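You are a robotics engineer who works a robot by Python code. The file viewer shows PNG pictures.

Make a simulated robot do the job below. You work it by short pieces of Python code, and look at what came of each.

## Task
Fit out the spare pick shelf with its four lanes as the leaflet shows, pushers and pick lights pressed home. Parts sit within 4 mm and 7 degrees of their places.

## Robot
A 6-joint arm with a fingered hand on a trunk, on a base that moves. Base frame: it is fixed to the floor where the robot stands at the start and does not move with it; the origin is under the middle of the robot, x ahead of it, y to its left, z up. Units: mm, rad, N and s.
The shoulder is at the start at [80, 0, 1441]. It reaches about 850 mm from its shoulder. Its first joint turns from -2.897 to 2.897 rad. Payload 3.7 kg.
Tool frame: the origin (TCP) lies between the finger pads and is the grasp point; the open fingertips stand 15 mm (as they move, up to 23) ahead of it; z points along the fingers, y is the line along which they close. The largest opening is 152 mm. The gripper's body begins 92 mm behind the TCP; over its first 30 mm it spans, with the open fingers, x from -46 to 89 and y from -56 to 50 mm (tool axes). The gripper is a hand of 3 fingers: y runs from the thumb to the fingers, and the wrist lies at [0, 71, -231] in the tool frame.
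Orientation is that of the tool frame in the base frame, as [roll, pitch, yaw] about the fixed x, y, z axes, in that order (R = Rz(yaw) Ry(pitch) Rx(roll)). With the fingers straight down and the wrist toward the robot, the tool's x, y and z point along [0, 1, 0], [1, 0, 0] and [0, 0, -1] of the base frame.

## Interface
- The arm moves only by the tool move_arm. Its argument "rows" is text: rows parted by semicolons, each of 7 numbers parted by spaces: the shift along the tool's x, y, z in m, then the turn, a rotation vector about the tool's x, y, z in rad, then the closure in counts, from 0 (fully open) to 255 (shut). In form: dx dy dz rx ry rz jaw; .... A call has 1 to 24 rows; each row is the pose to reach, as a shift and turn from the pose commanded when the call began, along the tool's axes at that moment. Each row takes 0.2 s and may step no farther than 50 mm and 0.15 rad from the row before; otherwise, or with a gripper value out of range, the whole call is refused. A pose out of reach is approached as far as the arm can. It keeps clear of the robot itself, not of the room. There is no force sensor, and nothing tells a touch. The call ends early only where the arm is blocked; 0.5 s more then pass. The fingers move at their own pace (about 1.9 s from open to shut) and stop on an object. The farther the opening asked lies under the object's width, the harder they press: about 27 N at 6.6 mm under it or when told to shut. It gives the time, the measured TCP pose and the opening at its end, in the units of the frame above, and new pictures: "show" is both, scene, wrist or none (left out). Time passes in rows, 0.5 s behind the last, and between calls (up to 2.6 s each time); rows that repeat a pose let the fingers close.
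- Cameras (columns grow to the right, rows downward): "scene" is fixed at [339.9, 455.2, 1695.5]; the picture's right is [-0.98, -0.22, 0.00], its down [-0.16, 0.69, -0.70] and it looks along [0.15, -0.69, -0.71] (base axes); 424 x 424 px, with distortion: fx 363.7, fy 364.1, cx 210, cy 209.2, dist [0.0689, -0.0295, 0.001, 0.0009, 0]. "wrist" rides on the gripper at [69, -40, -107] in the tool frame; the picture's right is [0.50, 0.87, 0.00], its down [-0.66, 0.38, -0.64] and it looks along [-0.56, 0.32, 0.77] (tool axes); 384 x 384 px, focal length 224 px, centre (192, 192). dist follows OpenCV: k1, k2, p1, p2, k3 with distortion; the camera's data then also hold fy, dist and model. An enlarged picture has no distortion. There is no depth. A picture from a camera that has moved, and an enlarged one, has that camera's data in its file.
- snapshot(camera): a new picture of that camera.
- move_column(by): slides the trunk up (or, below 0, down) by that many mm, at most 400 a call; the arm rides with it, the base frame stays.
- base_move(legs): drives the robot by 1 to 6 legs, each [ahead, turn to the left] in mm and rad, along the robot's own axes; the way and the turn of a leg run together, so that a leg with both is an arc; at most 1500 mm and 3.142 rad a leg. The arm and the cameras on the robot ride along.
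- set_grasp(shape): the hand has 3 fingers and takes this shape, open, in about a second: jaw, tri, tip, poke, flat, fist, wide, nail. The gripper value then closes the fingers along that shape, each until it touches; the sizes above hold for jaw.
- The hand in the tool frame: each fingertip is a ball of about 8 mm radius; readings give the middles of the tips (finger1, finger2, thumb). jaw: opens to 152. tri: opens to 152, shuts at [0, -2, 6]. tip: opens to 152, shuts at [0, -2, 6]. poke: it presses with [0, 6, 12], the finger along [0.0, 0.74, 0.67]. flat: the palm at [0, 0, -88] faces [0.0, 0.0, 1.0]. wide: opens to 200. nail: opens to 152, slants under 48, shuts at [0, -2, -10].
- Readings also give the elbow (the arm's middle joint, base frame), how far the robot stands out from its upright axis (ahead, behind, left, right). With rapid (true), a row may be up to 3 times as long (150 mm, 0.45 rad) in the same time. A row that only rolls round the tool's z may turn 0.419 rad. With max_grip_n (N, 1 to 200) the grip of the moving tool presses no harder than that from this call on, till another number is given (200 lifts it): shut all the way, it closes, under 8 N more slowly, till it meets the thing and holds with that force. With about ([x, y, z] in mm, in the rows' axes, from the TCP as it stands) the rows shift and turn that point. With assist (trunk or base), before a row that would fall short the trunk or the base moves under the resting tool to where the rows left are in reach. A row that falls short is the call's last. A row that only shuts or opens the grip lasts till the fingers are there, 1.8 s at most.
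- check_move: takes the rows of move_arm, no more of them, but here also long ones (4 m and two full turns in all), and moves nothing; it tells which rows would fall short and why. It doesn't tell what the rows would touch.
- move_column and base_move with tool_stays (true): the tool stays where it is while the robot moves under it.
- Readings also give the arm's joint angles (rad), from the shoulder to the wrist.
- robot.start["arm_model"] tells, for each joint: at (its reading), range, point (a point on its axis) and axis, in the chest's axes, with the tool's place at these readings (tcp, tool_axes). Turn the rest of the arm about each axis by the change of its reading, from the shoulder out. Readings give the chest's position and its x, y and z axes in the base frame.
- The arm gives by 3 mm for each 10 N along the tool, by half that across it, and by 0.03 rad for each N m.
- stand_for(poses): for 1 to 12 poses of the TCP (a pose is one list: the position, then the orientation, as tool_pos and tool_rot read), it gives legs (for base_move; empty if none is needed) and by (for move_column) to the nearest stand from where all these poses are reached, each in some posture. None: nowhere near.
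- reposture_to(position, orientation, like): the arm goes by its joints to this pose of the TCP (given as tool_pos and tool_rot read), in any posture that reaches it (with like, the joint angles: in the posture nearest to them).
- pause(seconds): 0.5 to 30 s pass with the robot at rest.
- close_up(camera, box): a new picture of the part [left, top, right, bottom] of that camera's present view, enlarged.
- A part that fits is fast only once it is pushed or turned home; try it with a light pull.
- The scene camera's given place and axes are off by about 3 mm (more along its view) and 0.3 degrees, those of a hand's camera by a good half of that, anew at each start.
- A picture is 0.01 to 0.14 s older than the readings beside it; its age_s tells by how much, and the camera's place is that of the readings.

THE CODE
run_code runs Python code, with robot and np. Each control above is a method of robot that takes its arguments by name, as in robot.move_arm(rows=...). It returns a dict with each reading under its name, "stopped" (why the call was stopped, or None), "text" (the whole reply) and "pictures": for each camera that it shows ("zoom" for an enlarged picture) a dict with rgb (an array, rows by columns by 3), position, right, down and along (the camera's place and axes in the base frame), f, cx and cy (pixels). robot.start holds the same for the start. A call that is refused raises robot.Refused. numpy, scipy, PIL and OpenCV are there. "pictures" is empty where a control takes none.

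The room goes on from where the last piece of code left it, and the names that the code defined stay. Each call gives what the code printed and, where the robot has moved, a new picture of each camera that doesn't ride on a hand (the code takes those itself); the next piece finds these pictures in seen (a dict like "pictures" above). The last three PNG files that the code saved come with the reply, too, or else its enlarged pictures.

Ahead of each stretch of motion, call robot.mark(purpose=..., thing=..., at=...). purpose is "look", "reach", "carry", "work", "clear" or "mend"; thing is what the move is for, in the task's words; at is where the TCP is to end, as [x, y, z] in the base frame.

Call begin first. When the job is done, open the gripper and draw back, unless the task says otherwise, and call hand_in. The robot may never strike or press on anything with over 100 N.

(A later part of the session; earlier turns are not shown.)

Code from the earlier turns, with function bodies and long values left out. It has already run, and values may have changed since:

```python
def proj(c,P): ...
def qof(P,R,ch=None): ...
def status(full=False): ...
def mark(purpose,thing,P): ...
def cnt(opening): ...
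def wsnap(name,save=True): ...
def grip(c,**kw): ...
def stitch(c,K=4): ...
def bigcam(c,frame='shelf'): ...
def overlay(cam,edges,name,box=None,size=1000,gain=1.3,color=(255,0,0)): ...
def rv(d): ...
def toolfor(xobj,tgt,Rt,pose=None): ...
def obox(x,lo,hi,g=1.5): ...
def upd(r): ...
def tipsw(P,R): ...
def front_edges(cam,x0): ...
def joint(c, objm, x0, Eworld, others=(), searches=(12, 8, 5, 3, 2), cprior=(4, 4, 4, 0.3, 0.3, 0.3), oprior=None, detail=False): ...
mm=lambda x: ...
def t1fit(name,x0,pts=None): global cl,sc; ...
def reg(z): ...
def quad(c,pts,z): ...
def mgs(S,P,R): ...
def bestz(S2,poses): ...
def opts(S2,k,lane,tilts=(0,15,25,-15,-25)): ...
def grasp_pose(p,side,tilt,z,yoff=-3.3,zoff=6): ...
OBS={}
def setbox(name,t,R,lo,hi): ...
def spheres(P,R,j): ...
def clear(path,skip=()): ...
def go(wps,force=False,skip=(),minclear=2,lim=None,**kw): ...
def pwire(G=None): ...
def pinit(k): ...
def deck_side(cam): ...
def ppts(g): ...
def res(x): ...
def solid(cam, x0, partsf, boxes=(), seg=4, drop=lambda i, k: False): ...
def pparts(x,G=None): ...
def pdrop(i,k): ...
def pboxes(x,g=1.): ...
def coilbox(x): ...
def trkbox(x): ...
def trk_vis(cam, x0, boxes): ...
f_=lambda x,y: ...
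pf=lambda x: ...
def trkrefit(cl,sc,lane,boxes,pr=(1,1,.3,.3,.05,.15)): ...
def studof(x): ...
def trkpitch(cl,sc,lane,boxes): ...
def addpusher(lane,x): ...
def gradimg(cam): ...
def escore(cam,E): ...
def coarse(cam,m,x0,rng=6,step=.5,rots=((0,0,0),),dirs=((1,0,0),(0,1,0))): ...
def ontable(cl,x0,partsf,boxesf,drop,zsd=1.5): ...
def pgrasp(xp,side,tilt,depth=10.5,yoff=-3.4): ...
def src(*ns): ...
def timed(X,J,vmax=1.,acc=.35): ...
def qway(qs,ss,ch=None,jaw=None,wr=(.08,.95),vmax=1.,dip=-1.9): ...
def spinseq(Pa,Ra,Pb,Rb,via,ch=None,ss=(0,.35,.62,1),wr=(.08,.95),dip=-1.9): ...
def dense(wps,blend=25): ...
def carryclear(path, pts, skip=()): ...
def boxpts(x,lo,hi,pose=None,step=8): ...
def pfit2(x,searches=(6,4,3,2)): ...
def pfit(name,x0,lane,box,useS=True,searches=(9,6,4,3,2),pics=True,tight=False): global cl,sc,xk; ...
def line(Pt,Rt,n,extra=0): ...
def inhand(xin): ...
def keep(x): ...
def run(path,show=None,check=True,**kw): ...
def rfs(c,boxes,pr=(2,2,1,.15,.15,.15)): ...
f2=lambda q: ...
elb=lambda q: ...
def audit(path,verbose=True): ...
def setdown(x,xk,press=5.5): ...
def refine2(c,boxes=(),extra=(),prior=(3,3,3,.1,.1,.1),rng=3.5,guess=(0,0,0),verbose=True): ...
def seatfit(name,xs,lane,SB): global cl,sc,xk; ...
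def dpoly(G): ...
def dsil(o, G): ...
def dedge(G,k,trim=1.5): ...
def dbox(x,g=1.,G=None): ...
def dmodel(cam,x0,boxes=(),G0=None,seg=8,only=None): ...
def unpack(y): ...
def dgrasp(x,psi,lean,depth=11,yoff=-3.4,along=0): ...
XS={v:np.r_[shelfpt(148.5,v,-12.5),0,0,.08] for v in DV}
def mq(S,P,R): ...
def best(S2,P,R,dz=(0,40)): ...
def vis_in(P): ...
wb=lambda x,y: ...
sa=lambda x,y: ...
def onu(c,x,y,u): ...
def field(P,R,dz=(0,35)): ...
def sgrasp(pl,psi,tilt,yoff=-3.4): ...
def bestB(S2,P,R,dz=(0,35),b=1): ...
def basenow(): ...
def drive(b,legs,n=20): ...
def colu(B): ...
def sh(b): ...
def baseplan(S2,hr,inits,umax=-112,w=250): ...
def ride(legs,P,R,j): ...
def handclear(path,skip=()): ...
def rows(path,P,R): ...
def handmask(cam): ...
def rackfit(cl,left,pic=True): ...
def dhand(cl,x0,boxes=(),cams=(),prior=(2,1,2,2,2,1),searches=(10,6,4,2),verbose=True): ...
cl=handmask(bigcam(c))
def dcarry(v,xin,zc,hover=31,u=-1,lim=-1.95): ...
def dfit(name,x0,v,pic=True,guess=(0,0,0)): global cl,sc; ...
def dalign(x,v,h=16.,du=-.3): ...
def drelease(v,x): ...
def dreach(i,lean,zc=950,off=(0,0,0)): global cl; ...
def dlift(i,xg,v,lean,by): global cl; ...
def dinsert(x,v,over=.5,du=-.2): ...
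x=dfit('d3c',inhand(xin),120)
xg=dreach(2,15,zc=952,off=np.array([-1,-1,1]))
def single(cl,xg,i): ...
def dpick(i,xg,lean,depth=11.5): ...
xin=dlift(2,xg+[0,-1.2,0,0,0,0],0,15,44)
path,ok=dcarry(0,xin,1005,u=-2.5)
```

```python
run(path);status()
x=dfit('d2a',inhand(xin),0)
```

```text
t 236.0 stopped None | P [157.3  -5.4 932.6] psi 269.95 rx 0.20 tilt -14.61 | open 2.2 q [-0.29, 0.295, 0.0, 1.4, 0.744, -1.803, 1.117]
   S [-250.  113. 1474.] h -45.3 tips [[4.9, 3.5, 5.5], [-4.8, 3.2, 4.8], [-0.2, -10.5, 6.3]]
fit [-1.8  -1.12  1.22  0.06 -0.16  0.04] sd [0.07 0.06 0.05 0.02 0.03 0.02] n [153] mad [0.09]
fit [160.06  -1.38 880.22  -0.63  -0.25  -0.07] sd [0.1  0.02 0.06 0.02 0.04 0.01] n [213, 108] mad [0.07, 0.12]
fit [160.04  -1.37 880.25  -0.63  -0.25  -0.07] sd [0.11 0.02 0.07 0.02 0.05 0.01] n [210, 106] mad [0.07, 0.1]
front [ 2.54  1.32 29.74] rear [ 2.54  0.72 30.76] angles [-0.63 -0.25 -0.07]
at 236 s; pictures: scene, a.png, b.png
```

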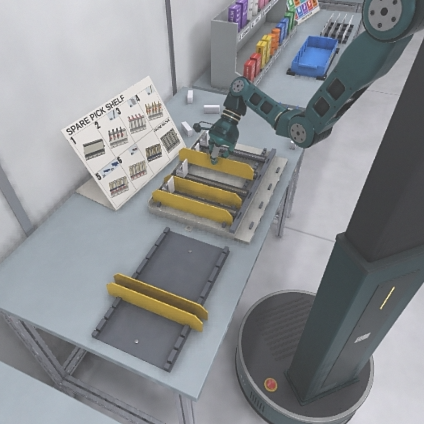

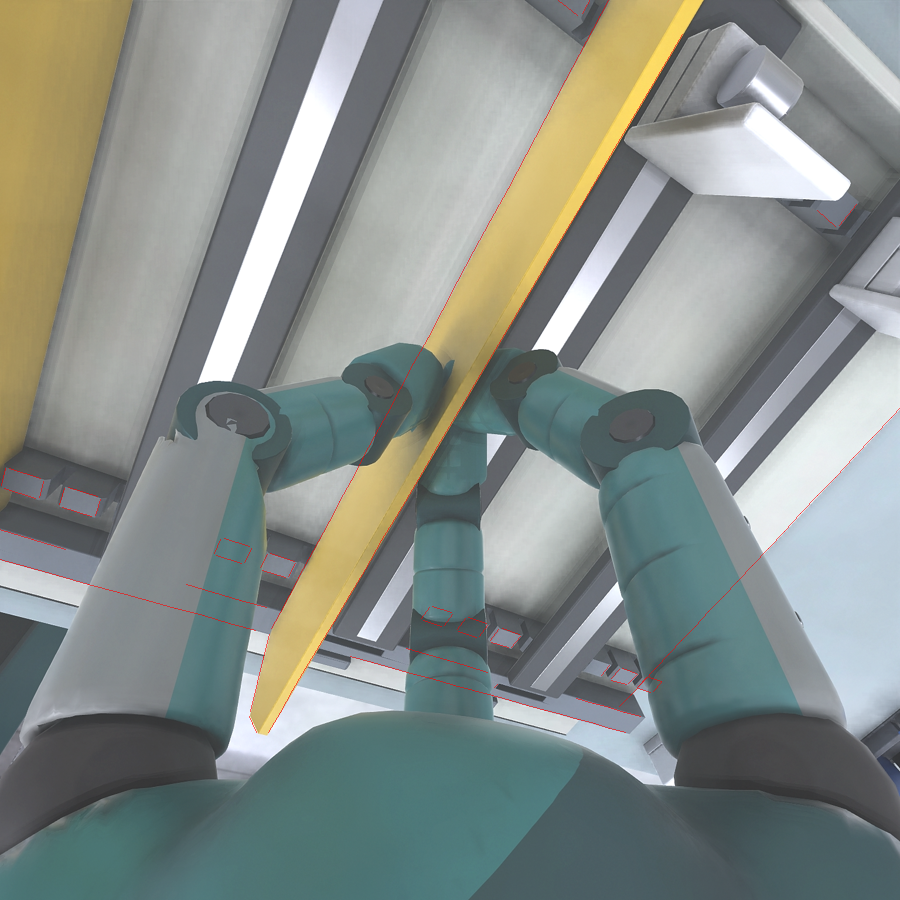

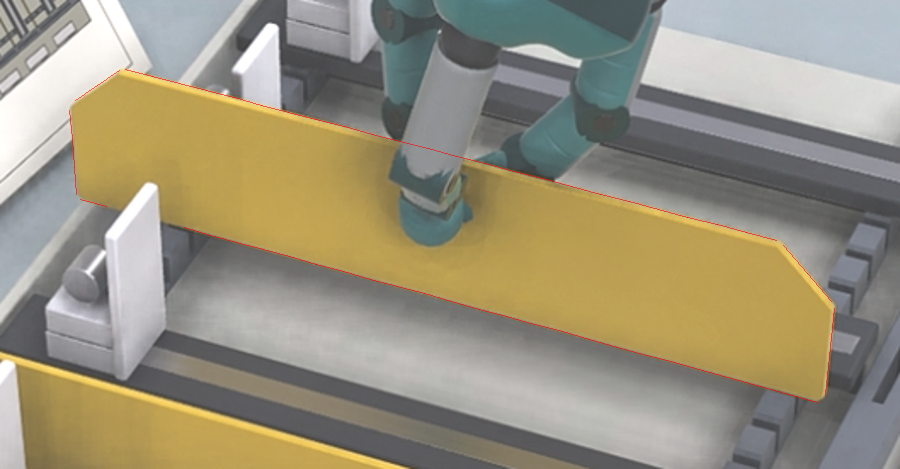

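```python
xin=keep(x);dinsert(x,0)
x=dfit('d2c',inhand(xin),0)
```

```text
rows 9 min margin 0.21 at 0 elbow min 1.25 body 213 at 0 max dq 0.02 zmin 901 end q [-0.29  0.31  0.    1.25  0.73 -1.72  1.03]
t 238.1 stopped None | P [154.6  -7.2 899.7] psi 270.38 rx 0.53 tilt -14.44 | open 2.2 q [-0.281, 0.305, 0.0, 1.267, 0.731, -1.73, 1.023]
   S [-250.  113. 1474.] h -45.3 tips [[4.9, 3.5, 5.5], [-4.8, 3.2, 4.8], [-0.2, -10.5, 6.3]]
fit [-1.89 -1.55 -0.95 -0.   -0.19 -0.03] sd [0.11 0.16 0.1  0.04 0.03 0.05] n [92] mad [0.15]
fit [157.58  -2.4  849.68  -0.29  -0.09   0.39] sd [0.12 0.02 0.07 0.02 0.05 0.01] n [216, 104] mad [0.07, 0.13]
fit [157.63  -2.39 849.68  -0.28  -0.08   0.39] sd [0.17 0.02 0.08 0.02 0.05 0.02] n [202, 85] mad [0.08, 0.09]
front [ 0.13 -0.62 -0.49] rear [ 0.13  0.61 -0.15] angles [-0.28 -0.08  0.39]
at 238 s; pictures: scene, a.png, b.png
```

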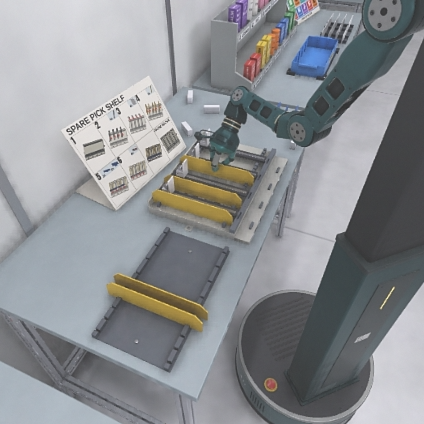

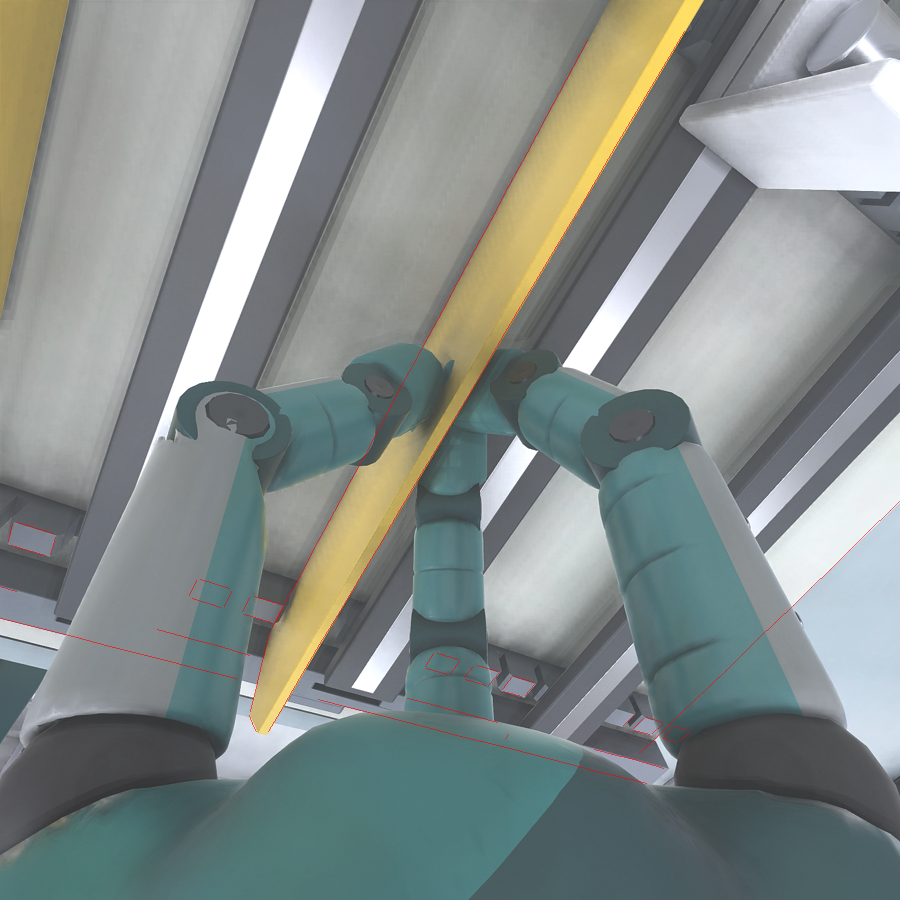

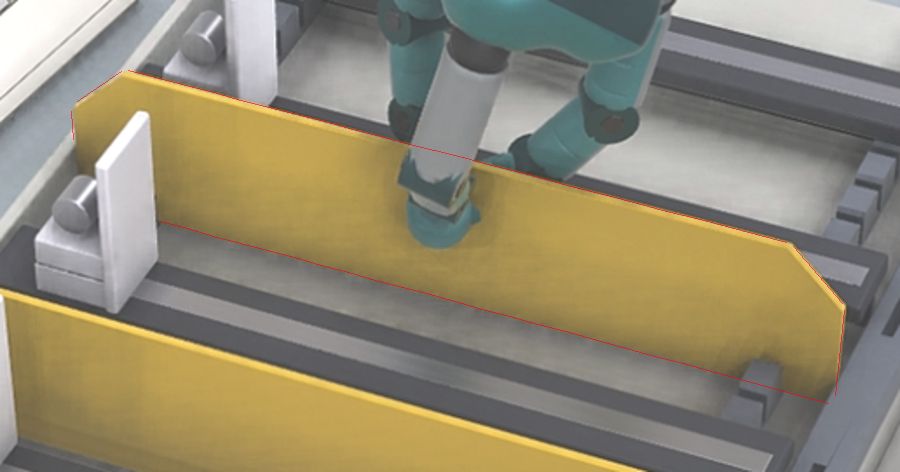

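```python
drelease(0,x)
xg=dreach(1,15,zc=952,off=np.array([-2,-1,1]));print(xg)
xg2=single(cl,xg,1)
```

```text
t 239.5 stopped None | P [154.6  -7.1 900. ] psi 270.38 rx 0.53 tilt -14.44 | open 26.1 q [-0.281, 0.305, 0.0, 1.269, 0.731, -1.73, 1.025]
   S [-250.  113. 1474.] h -45.3 tips [[18.1, 10.5, 6.1], [-17.9, 10.1, 5.5], [-0.2, -21.8, 6.8]]
rows 16 min margin 0.16 at 2 elbow min 0.96 body 66 at 15 max dq 0.15 zmin 908 end q [-1.66  0.51  0.    0.96  0.37 -0.81  2.18]
clearance [('div1', (15, 13, 5)), ('div0', (17, 13, 5)), ('dv200', (24, 4, 5)), ('dv0', (24, 0, 5))]
t 243.2 stopped None | P [103.5 529.5 913.1] psi 269.77 rx 0.14 tilt -15.13 | open 26.1 q [-1.658, 0.496, 0.0, 1.004, 0.363, -0.831, 2.194]
   S [-250.  113. 1474.] h -45.3 tips [[18.1, 10.5, 6.1], [-17.9, 10.1, 5.5], [-0.2, -21.8, 6.8]]
fit [-1.77 -0.78  0.33  0.06] sd [0.14 0.04 0.11 0.01] n [256] mad [0.33]
[104.13363856 534.01923982 820.33176646   0.           0.           0.10957187]
fit [104.01 534.34 820.4    3.27  -0.07   0.14] sd [0.27 0.04 0.24 0.03 0.11 0.03] n [175] mad [0.05]
at 243 s; pictures: scene, a.png
```

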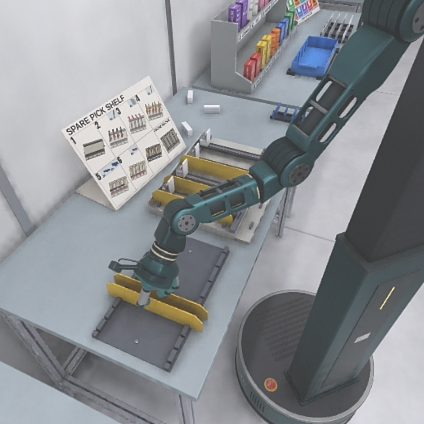

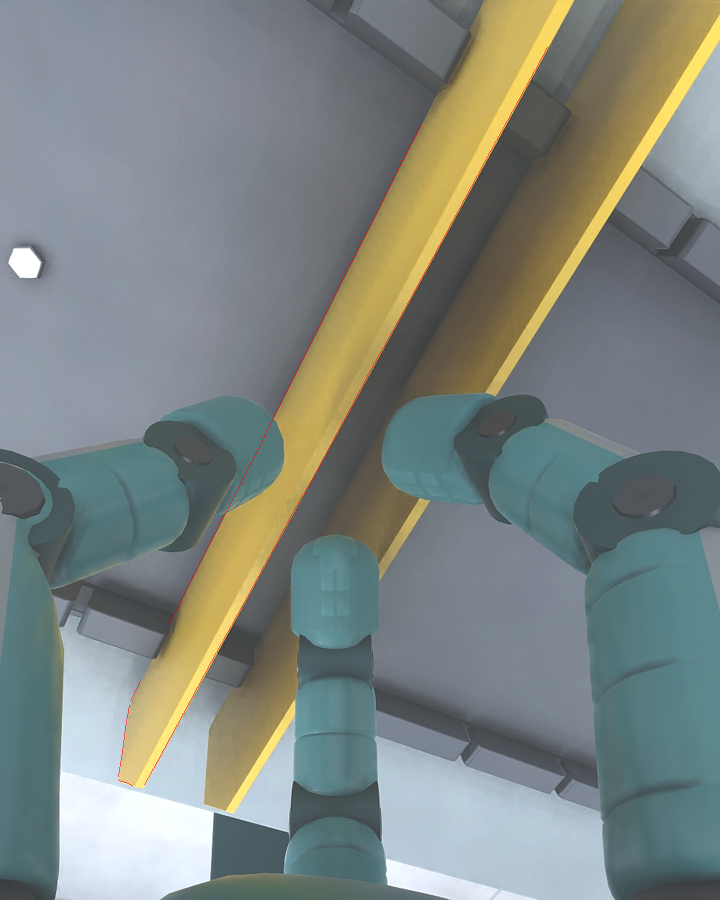

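```python
def dpick(i,xg,lean,depth=10.3):
    Pg,Rg=dgrasp(xg,270,lean,depth=depth,yoff=-3.3);mark('reach','divider',Pg)
    pa=[(p,r,cnt(22)) for p,r,j in line(Pg,Rg,5)]
    assert audit(pa) and qof(Pg,Rg)[3]>.6;run(pa);OBS.pop('div%d'%i)
    grip(255,max_grip_n=25)
xg=np.r_[xg2[0],xg2[1]-1.1,820.8,0,0,.12]
xin=dlift(1,xg,-80,12,0)
path,ok=dcarry(-80,xin,1003,u=-3.5);print(ok)
```

```text
rows 5 min margin 0.64 at 4 elbow min 0.68 body 67 at 0 max dq 0.09 zmin 876 end q [-1.64  0.6   0.    0.68  0.51 -0.68  2.04]
t 245.7 stopped None | P [102.1 530.9 874.9] psi 270.12 rx -0.03 tilt -12.03 | open 1.3 q [-1.642, 0.592, 0.0, 0.691, 0.506, -0.682, 2.046]
   S [-249.  115. 1473.] h -45.3 tips [[7.1, 4.3, 5.6], [-7.0, 3.8, 4.6], [-0.4, -10.7, 8.3]]
fit [104.04 534.03 820.66  -0.07  -0.15   0.12] sd [0.57 0.08 0.4  0.06 0.11 0.03] n [209] mad [0.03]
rows 21 min margin 0.06 at 16 elbow min 0.75 body 68 at 0 max dq 0.20 zmin 882 end q [-0.14  0.46  0.    1.16  0.69 -1.88  0.97]
clearance [('div0', (10, 0, 6)), ('table', (48, 0, 5)), ('trk-40', (51, 20, 10)), ('trk-140', (57, 20, 5))]
carried [('wall', (11, 18)), ('pu60', (16, 11)), ('pu160', (16, 9)), ('rail', (18, 18))]
True
at 246 s; pictures: scene, a.png
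```

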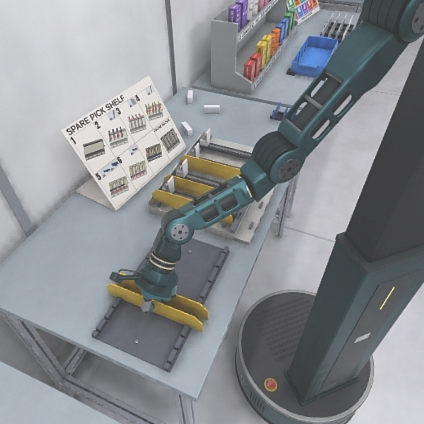

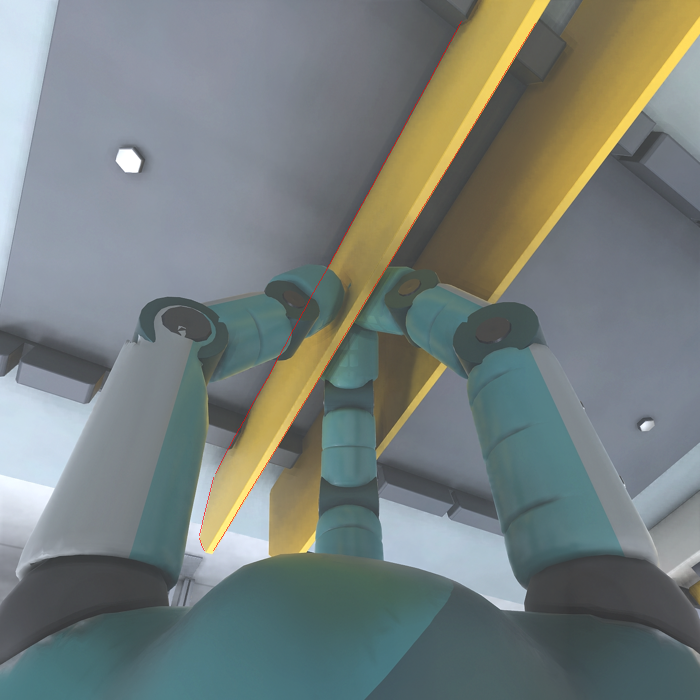

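```python
run(path);status()
x=dfit('d1a',inhand(xin),-80)
```

```text
t 250.4 stopped None | P [153.8 -85.6 936.4] psi 270.32 rx -0.20 tilt -11.69 | open 2.5 q [-0.147, 0.466, 0.0, 1.155, 0.686, -1.876, 0.976]
   S [-249.  114. 1473.] h -45.3 tips [[5.5, 2.8, 5.0], [-5.6, 3.2, 5.5], [-0.1, -9.3, 5.5]]
fit [-3.37 -1.81  0.27  0.05 -0.12  0.17] sd [0.12 0.07 0.08 0.02 0.03 0.02] n [121] mad [0.12]
fit [158.89 -81.44 883.05  -0.96  -0.23  -0.08] sd [0.11 0.02 0.07 0.02 0.05 0.01] n [212, 105] mad [0.13, 0.16]
fit [158.88 -81.44 883.09  -0.97  -0.24  -0.08] sd [0.12 0.02 0.07 0.02 0.05 0.02] n [201, 99] mad [0.11, 0.12]
front [ 1.27  1.26 32.59] rear [ 1.27  0.64 33.57] angles [-0.97 -0.24 -0.08]
at 250 s; pictures: scene, a.png, b.png
```

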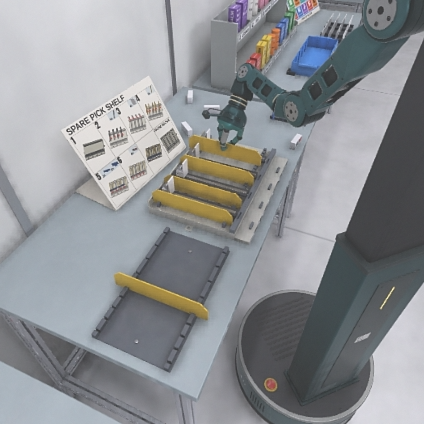

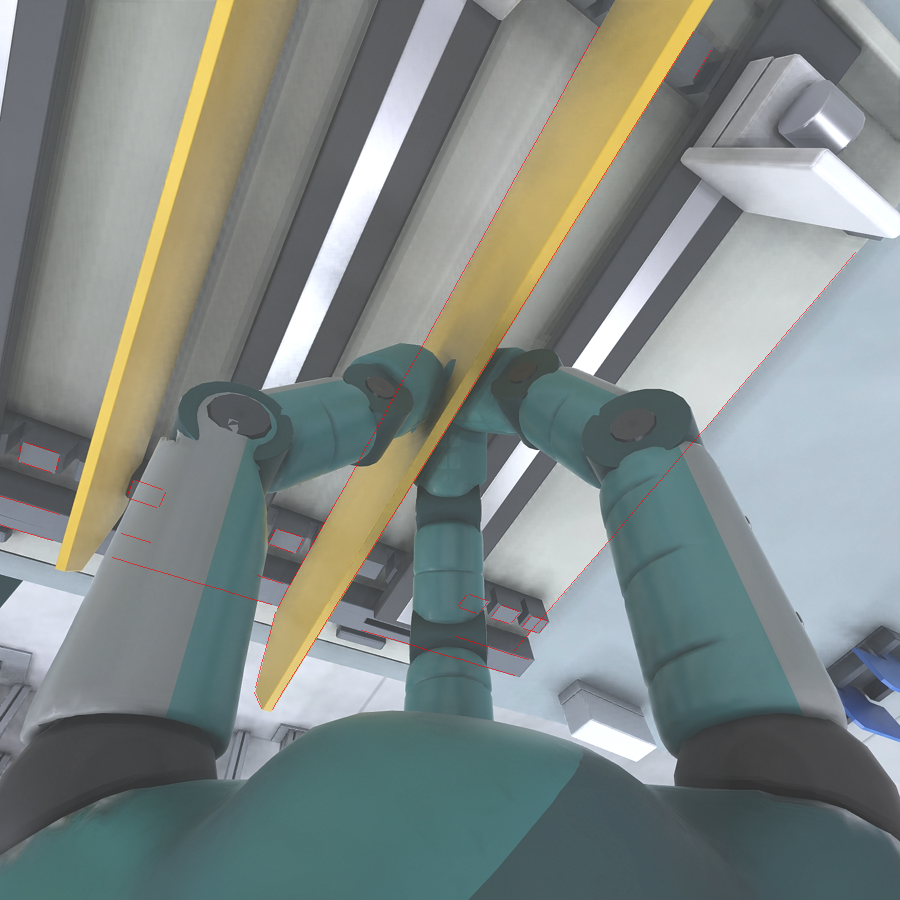

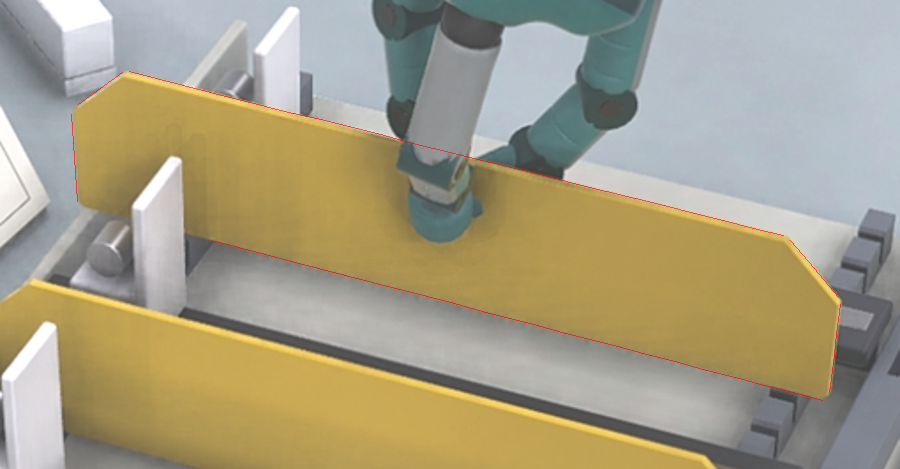

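```python
xin=keep(x);dinsert(x,-80)
x=dfit('d1c',inhand(xin),-80)
```

```text
rows 9 min margin 0.13 at 0 elbow min 0.95 body 271 at 0 max dq 0.03 zmin 902 end q [-0.14  0.51  0.    0.95  0.67 -1.77  0.87]
t 252.7 stopped None | P [153.3 -88.  901.9] psi 270.27 rx 0.71 tilt -11.29 | open 2.5 q [-0.134, 0.503, 0.0, 0.958, 0.668, -1.77, 0.871]
   S [-249.  115. 1473.] h -45.3 tips [[5.5, 2.8, 5.0], [-5.6, 3.2, 5.5], [-0.1, -9.3, 5.5]]
fit [-2.41 -1.64 -0.52  0.03 -0.06  0.11] sd [0.13 0.05 0.09 0.02 0.03 0.02] n [115] mad [0.14]
fit [157.21 -82.92 849.36   0.27  -0.06   0.07] sd [0.14 0.02 0.1  0.02 0.06 0.02] n [214, 51] mad [0.09, 0.25]
fit [157.19 -82.91 849.39   0.26  -0.09   0.08] sd [0.15 0.03 0.12 0.03 0.07 0.02] n [197, 42] mad [0.08, 0.15]
front [-0.42 -0.51 -0.78] rear [-0.42 -0.53 -0.43] angles [ 0.26 -0.09  0.08]
at 253 s; pictures: scene, a.png, b.png
```

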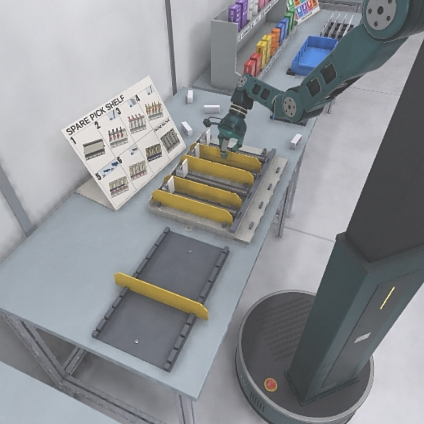

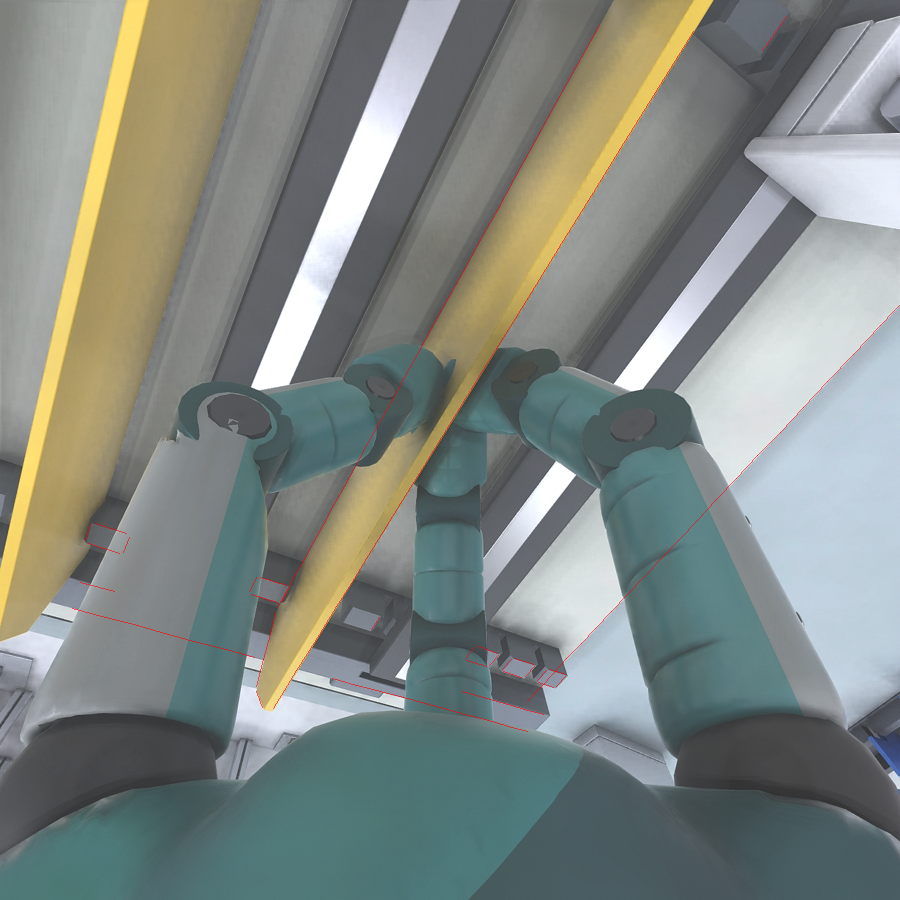

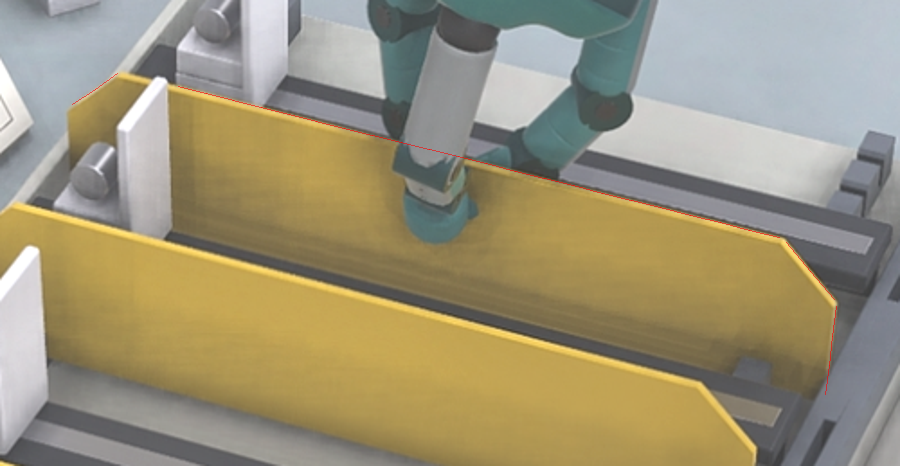

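```python
drelease(-80,x)
S_=tuple(sh(basenow()))
for l in (22,26,30,34):print(l,bestB(S_,*dgrasp(XS[-200],270,l,depth=13)))
xg=dreach(0,30,zc=955,off=np.array([-2,-1,1]));print(xg)
xg2=single(cl,xg,0)
```

```text
t 253.9 stopped None | P [152.7 -88.2 902. ] psi 270.24 rx 0.82 tilt -11.17 | open 28.6 q [-0.134, 0.501, 0.0, 0.956, 0.668, -1.77, 0.871]
   S [-249.  114. 1473.] h -45.3 tips [[18.6, 10.1, 5.3], [-18.3, 11.3, 5.0], [-0.2, -22.5, 5.9]]
22 0.11[1418-1428]
26 0.12[1418-1438]
30 0.13[1408-1448]
34 0.15[1398-1448]
rows 17 min margin 0.06 at 2 elbow min 1.00 body 65 at 16 max dq 0.19 zmin 909 end q [-1.71  0.29  0.    1.24  0.13 -0.69  2.24]
clearance [('div0', (11, 14, 5)), ('dv200', (27, 6, 5)), ('dv120', (28, 4, 5)), ('dv-80', (28, 0, 5))]
t 258.1 stopped None | P [ 99.2 496.7 910. ] psi 270.26 rx 0.02 tilt -30.31 | open 27.5 q [-1.721, 0.284, 0.0, 1.248, 0.122, -0.689, 2.243]
   S [-250.  113. 1473.] h -45.3 tips [[19.5, 10.8, 6.3], [-17.7, 10.7, 5.7], [-0.5, -20.8, 6.5]]
fit [ 0.67 -0.43  3.96  0.12] sd [0.29 0.07 0.29 0.01] n [176] mad [0.08]
[106.56531095 500.36709766 823.95538911   0.           0.           0.16570972]
fit [107.81 500.32 823.51   2.82  -0.19   0.2 ] sd [0.22 0.05 0.25 0.03 0.1  0.03] n [201] mad [0.07]
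at 258 s; pictures: scene, a.png
```

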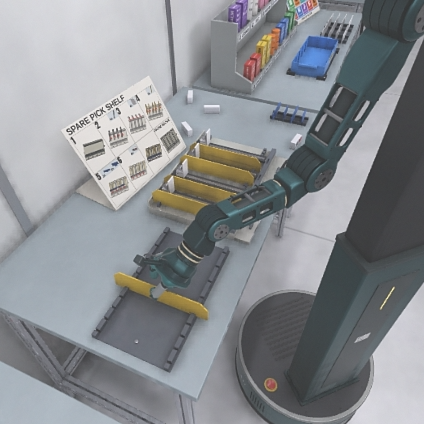

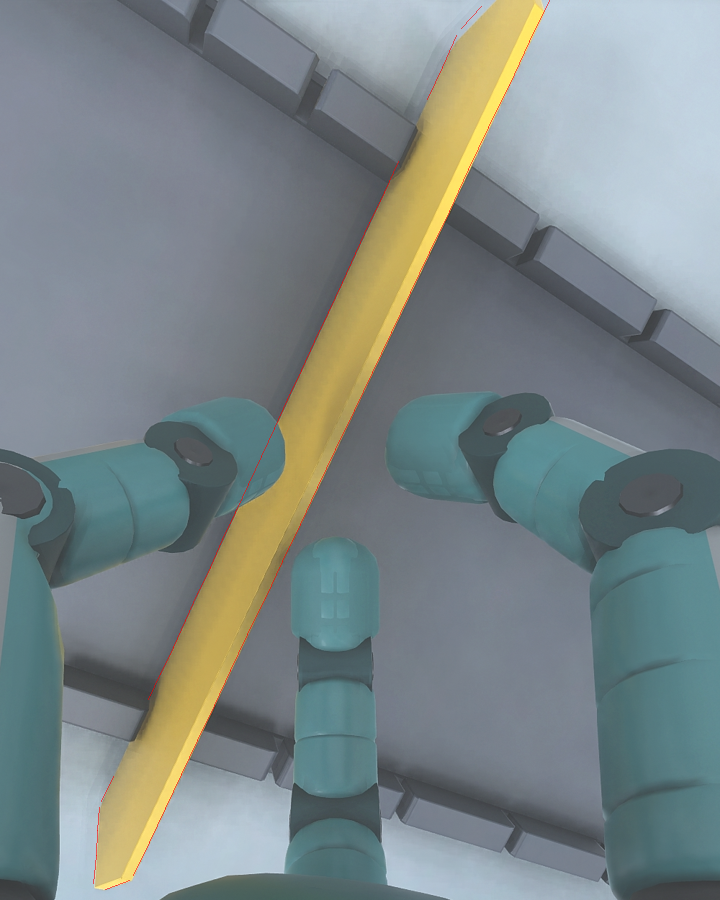

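```python
bx=[obox(np.r_[u_,517,818,0,0,0],(-7,-13,0),(7,13,17),1) for u_ in (-2,206)]
xg2,pairs=dhand(cl,np.r_[103.5,500.2,821,3,0,.15],bx,prior=(3,1,2,2,.1,.5),searches=(10,6,3,2));overlay(cl,pairs[0][1](xg2),'a',box=[300,0,1300,1250],size=900,gain=1.2)
```

```text
fit [105.53 499.79 820.33   3.14  -0.13   0.18] sd [0.19 0.03 0.15 0.03 0.1  0.03] n [202] mad [0.06]
at 258 s; pictures: a.png
```

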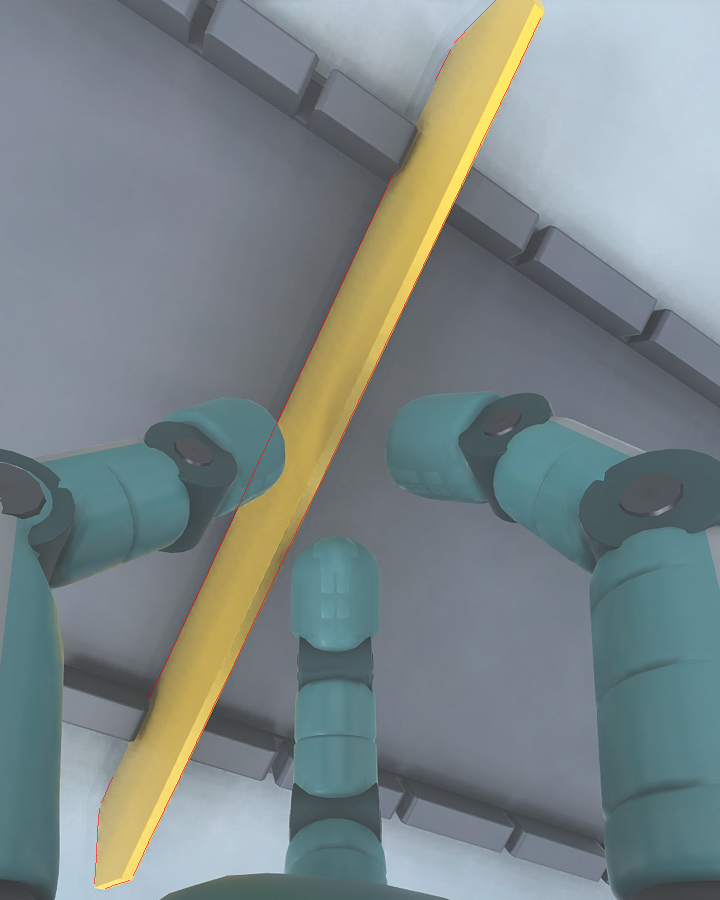

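```python
xg=np.r_[xg2[0],xg2[1]-1.1,820.5,0,0,.15]
Pg,Rg=dgrasp(xg,270,30,depth=13.5,yoff=-3.3);mark('reach','divider',Pg)
pa=[(p,r,cnt(25)) for p,r,j in line(Pg,Rg,5)]
assert audit(pa);run(pa);OBS.pop('div0');grip(255,max_grip_n=25)
c=wsnap('d0l',False);stitch(c);cl=handmask(bigcam(c))
x,pairs=dhand(cl,xg,bx,prior=(2,1,2,2,2,1));overlay(cl,pairs[0][1](x),'a',box=[0,0,1536,1536],size=700,gain=1.2);xin=keep(x)
path,ok=dcarry(-200,xin,1006,hover=31+45,u=-3.5);print(ok)
```

```text
rows 5 min margin 0.77 at 0 elbow min 1.03 body 64 at 4 max dq 0.06 zmin 872 end q [-1.71  0.33  0.    1.03  0.17 -0.52  2.18]
t 260.9 stopped None | P [102.6 495.4 872.9] psi 270.20 rx 0.42 tilt -29.91 | open 1.5 q [-1.709, 0.321, 0.0, 1.044, 0.183, -0.525, 2.175]
   S [-249.  113. 1473.] h -45.3 tips [[6.7, 4.3, 7.0], [-7.3, 4.4, 6.6], [-0.4, -13.3, 7.1]]
fit [104.89 499.49 820.44  -0.28  -0.16   0.17] sd [1.74 0.37 1.97 0.22 0.15 0.04] n [194] mad [0.06]
rows 21 min margin 0.06 at 17 elbow min 0.95 body 65 at 0 max dq 0.21 zmin 881 end q [ 0.15  0.62  0.    0.95  0.81 -1.87  0.57]
clearance [('table', (45, 0, 5)), ('dv200', (77, 9, 5)), ('dv-80', (77, 15, 5)), ('dv120', (78, 11, 5))]
carried [('pu-40', (21, 12)), ('pu60', (21, 10)), ('pu160', (21, 8)), ('pu-140', (22, 15))]
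True
at 261 s; pictures: scene, a.png
```

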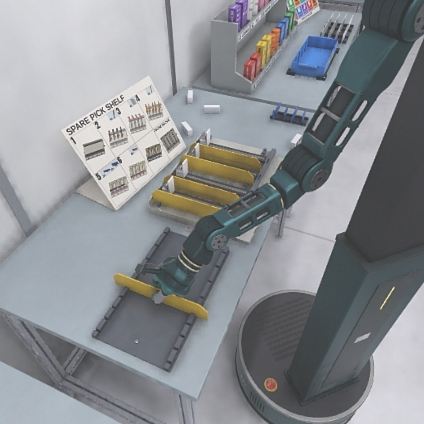

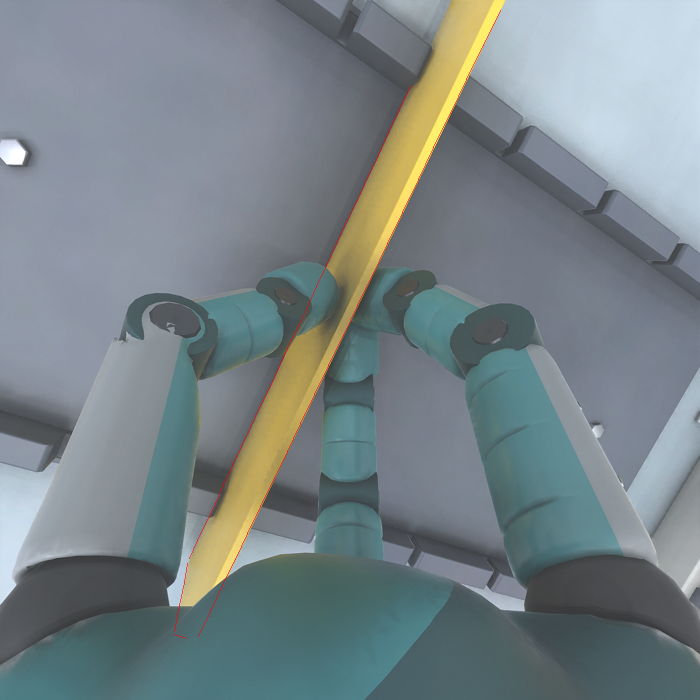

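```python
mark('carry','divider',dgrasp(XS[-200],270,30,depth=13.5)[0])
run(path);status()
upd(robot.move_column(by=-43));status()
x=dfit('d0a',inhand(xin),-200)
```

```text
t 265.5 stopped None | P [ 152.5 -206.4  982.4] psi 270.15 rx 0.42 tilt -29.91 | open 4.2 q [0.15, 0.606, 0.0, 0.979, 0.812, -1.885, 0.578]
   S [-249.  114. 1473.] h -45.3 tips [[6.1, 3.0, 4.6], [-4.4, 3.3, 5.4], [0.1, -10.0, 5.3]]
t 266.6 stopped None | P [ 151.3 -206.3  938.9] psi 270.00 rx 0.37 tilt -29.79 | open 4.2 q [0.15, 0.607, 0.0, 0.969, 0.808, -1.876, 0.571]
   S [-249.  114. 1433.] h -45.3 tips [[6.1, 3.0, 4.6], [-4.4, 3.3, 5.4], [0.1, -10.0, 5.3]]
fit [-1.65 -1.53  0.11 -0.   -0.06 -0.  ] sd [0.16 0.11 0.08 0.07 0.06 0.01] n [70] mad [0.07]
fit [ 154.44 -201.09  882.42    0.13    0.92    0.92] sd [0.12 0.02 0.07 0.02 0.05 0.01] n [199, 106] mad [0.16, 0.14]
fit [ 154.41 -201.09  882.43    0.12    0.92    0.92] sd [0.14 0.02 0.07 0.02 0.05 0.01] n [182, 99] mad [0.13, 0.12]
front [-3.34 -0.4  34.29] rear [-3.4   2.99 30.6 ] angles [0.12 0.92 0.92]
at 267 s; pictures: scene, a.png, b.png
```

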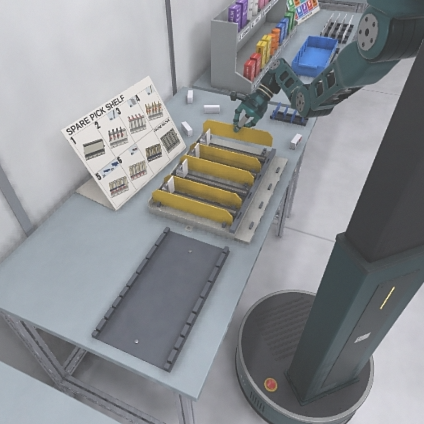

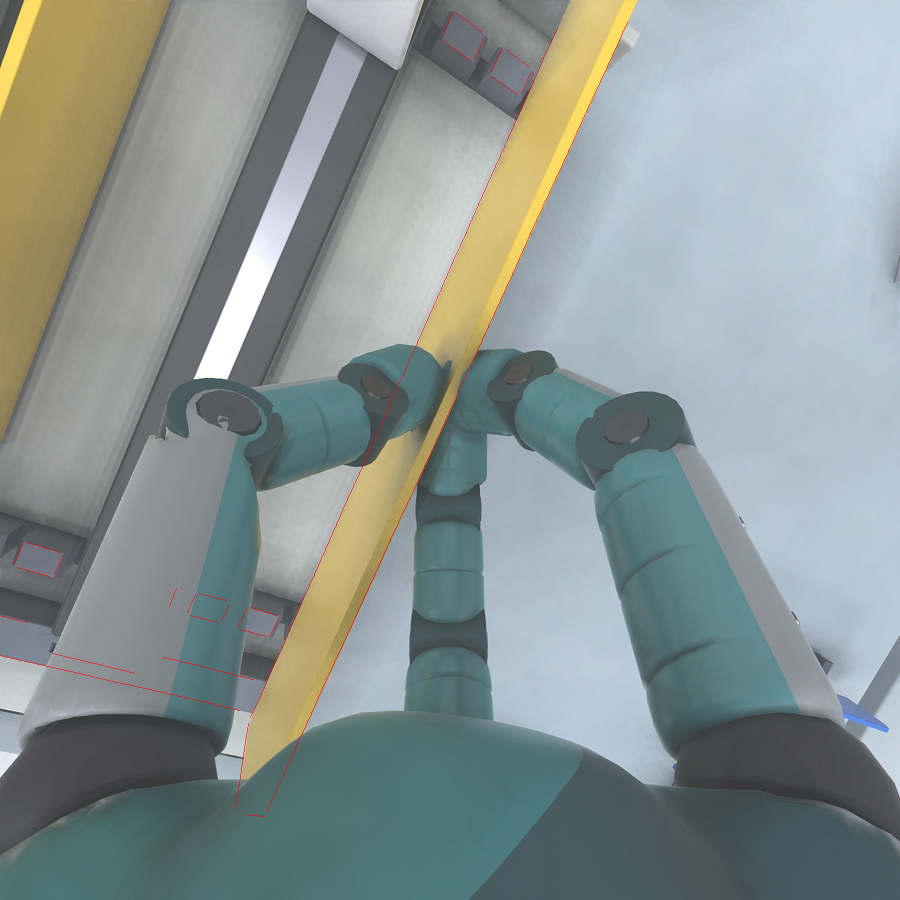

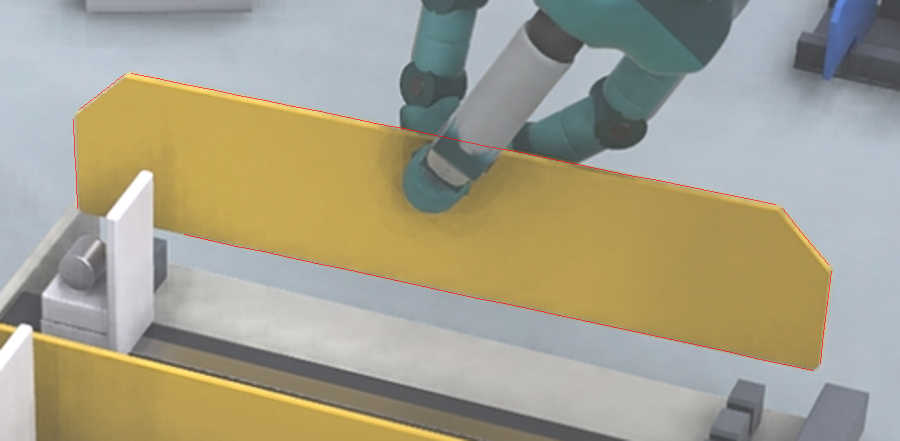

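```python
xin=keep(x);Pt,Rt=toolfor(x,XS[-200][:3],rv(XS[-200][3:]));print(qof(Pt,Rt).round(2));assert qof(Pt,Rt)[3]>.58
dalign(x,-200,h=17,du=-.5)
x=dfit('d0b',inhand(xin),-200)
```

```text
[ 0.15  0.63  0.    0.79  0.79 -1.75  0.46]
rows 4 min margin 0.14 at 0 elbow min 0.90 body 303 at 1 max dq 0.03 zmin 923 end q [ 0.15  0.61  0.    0.9   0.81 -1.81  0.53]
t 267.9 stopped None | P [ 153.1 -207.4  922.7] psi 269.29 rx 0.22 tilt -30.83 | open 4.2 q [0.152, 0.611, 0.0, 0.894, 0.805, -1.812, 0.517]
   S [-249.  113. 1433.] h -45.3 tips [[6.1, 3.0, 4.6], [-4.4, 3.3, 5.4], [0.1, -10.0, 5.3]]
fit [-1.71 -1.27 -0.09 -0.02 -0.14  0.06] sd [0.15 0.09 0.07 0.07 0.06 0.02] n [55] mad [0.09]
fit [ 157.24 -202.58  866.7    -0.05    0.03    0.13] sd [0.13 0.02 0.07 0.02 0.05 0.01] n [197, 100] mad [0.13, 0.15]
fit [ 157.25 -202.58  866.7    -0.05    0.02    0.13] sd [0.15 0.02 0.08 0.02 0.05 0.02] n [187, 90] mad [0.11, 0.12]
front [-0.53 -0.29 16.75] rear [-0.53 -0.08 16.65] angles [-0.05  0.02  0.13]
at 268 s; pictures: scene, a.png, b.png
```

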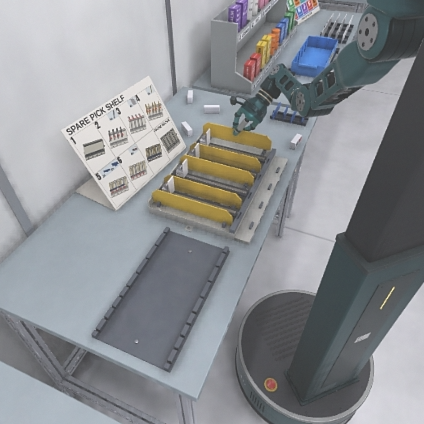

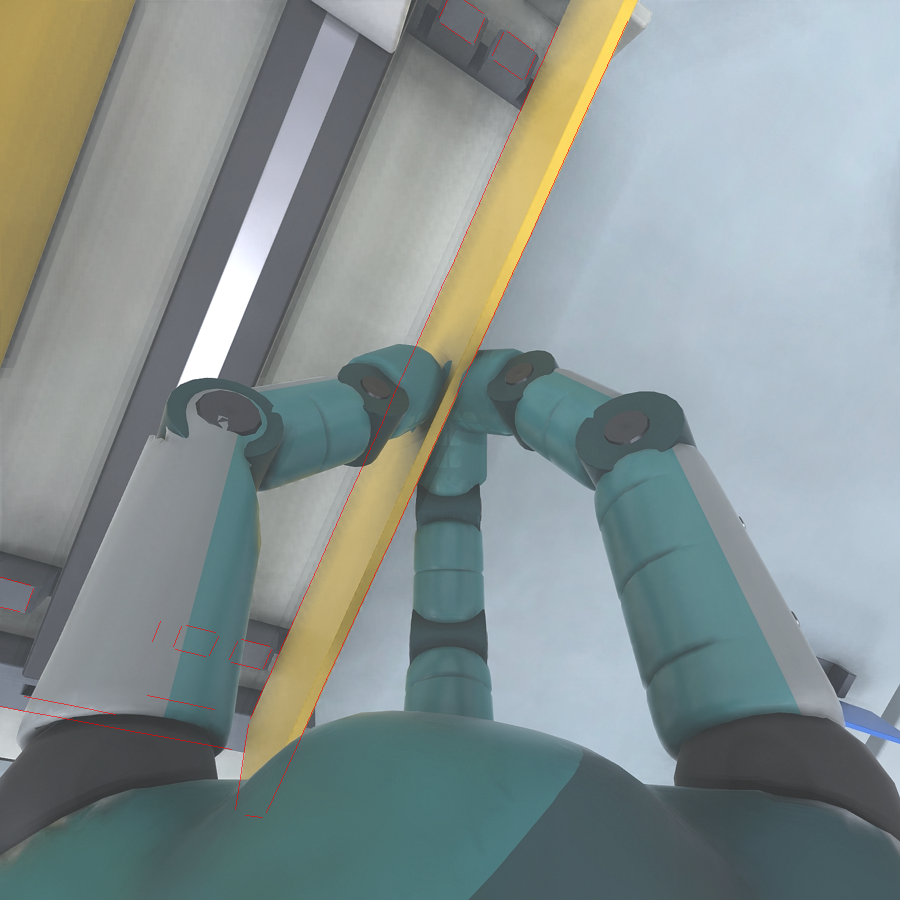

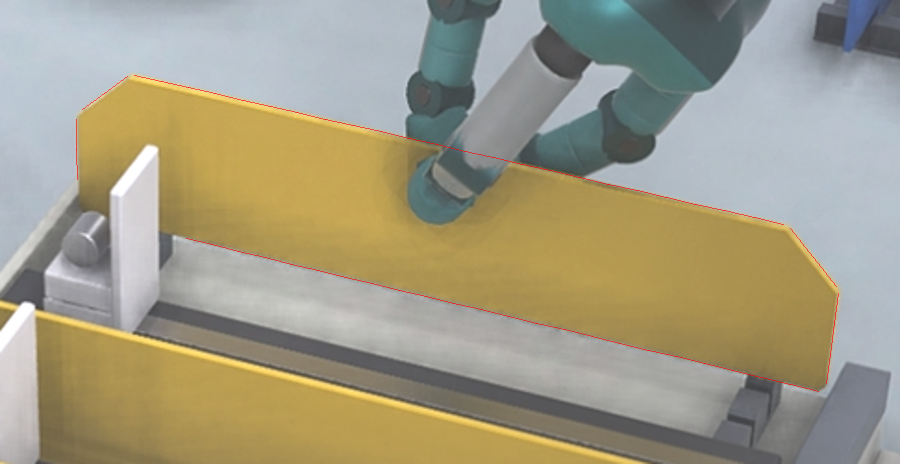

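```python
xin=keep(x);dinsert(x,-200)
x=dfit('d0c',inhand(xin),-200)
```

```text
rows 6 min margin 0.20 at 0 elbow min 0.79 body 305 at 0 max dq 0.02 zmin 906 end q [ 0.15  0.63  0.    0.79  0.79 -1.75  0.46]
t 269.5 stopped None | P [ 153.7 -207.3  906.6] psi 269.41 rx 0.22 tilt -30.83 | open 4.2 q [0.152, 0.63, 0.0, 0.792, 0.792, -1.754, 0.457]
   S [-249.  113. 1433.] h -45.3 tips [[6.1, 3.0, 4.6], [-4.4, 3.3, 5.4], [0.1, -10.0, 5.3]]
fit [-1.22 -1.33  0.15 -0.01 -0.08  0.15] sd [0.18 0.09 0.06 0.1  0.08 0.03] n [40] mad [0.1]
fit [ 157.63 -202.47  850.06   -0.04    0.08    0.13] sd [0.15 0.02 0.07 0.02 0.05 0.02] n [194, 96] mad [0.11, 0.13]
fit [ 157.67 -202.45  850.13   -0.04    0.05    0.15] sd [0.17 0.02 0.08 0.02 0.05 0.02] n [182, 89] mad [0.09, 0.07]
front [-0.11 -0.19  0.23] rear [-0.11  0.07  0.03] angles [-0.04  0.05  0.15]
at 269 s; pictures: scene, a.png, b.png
```

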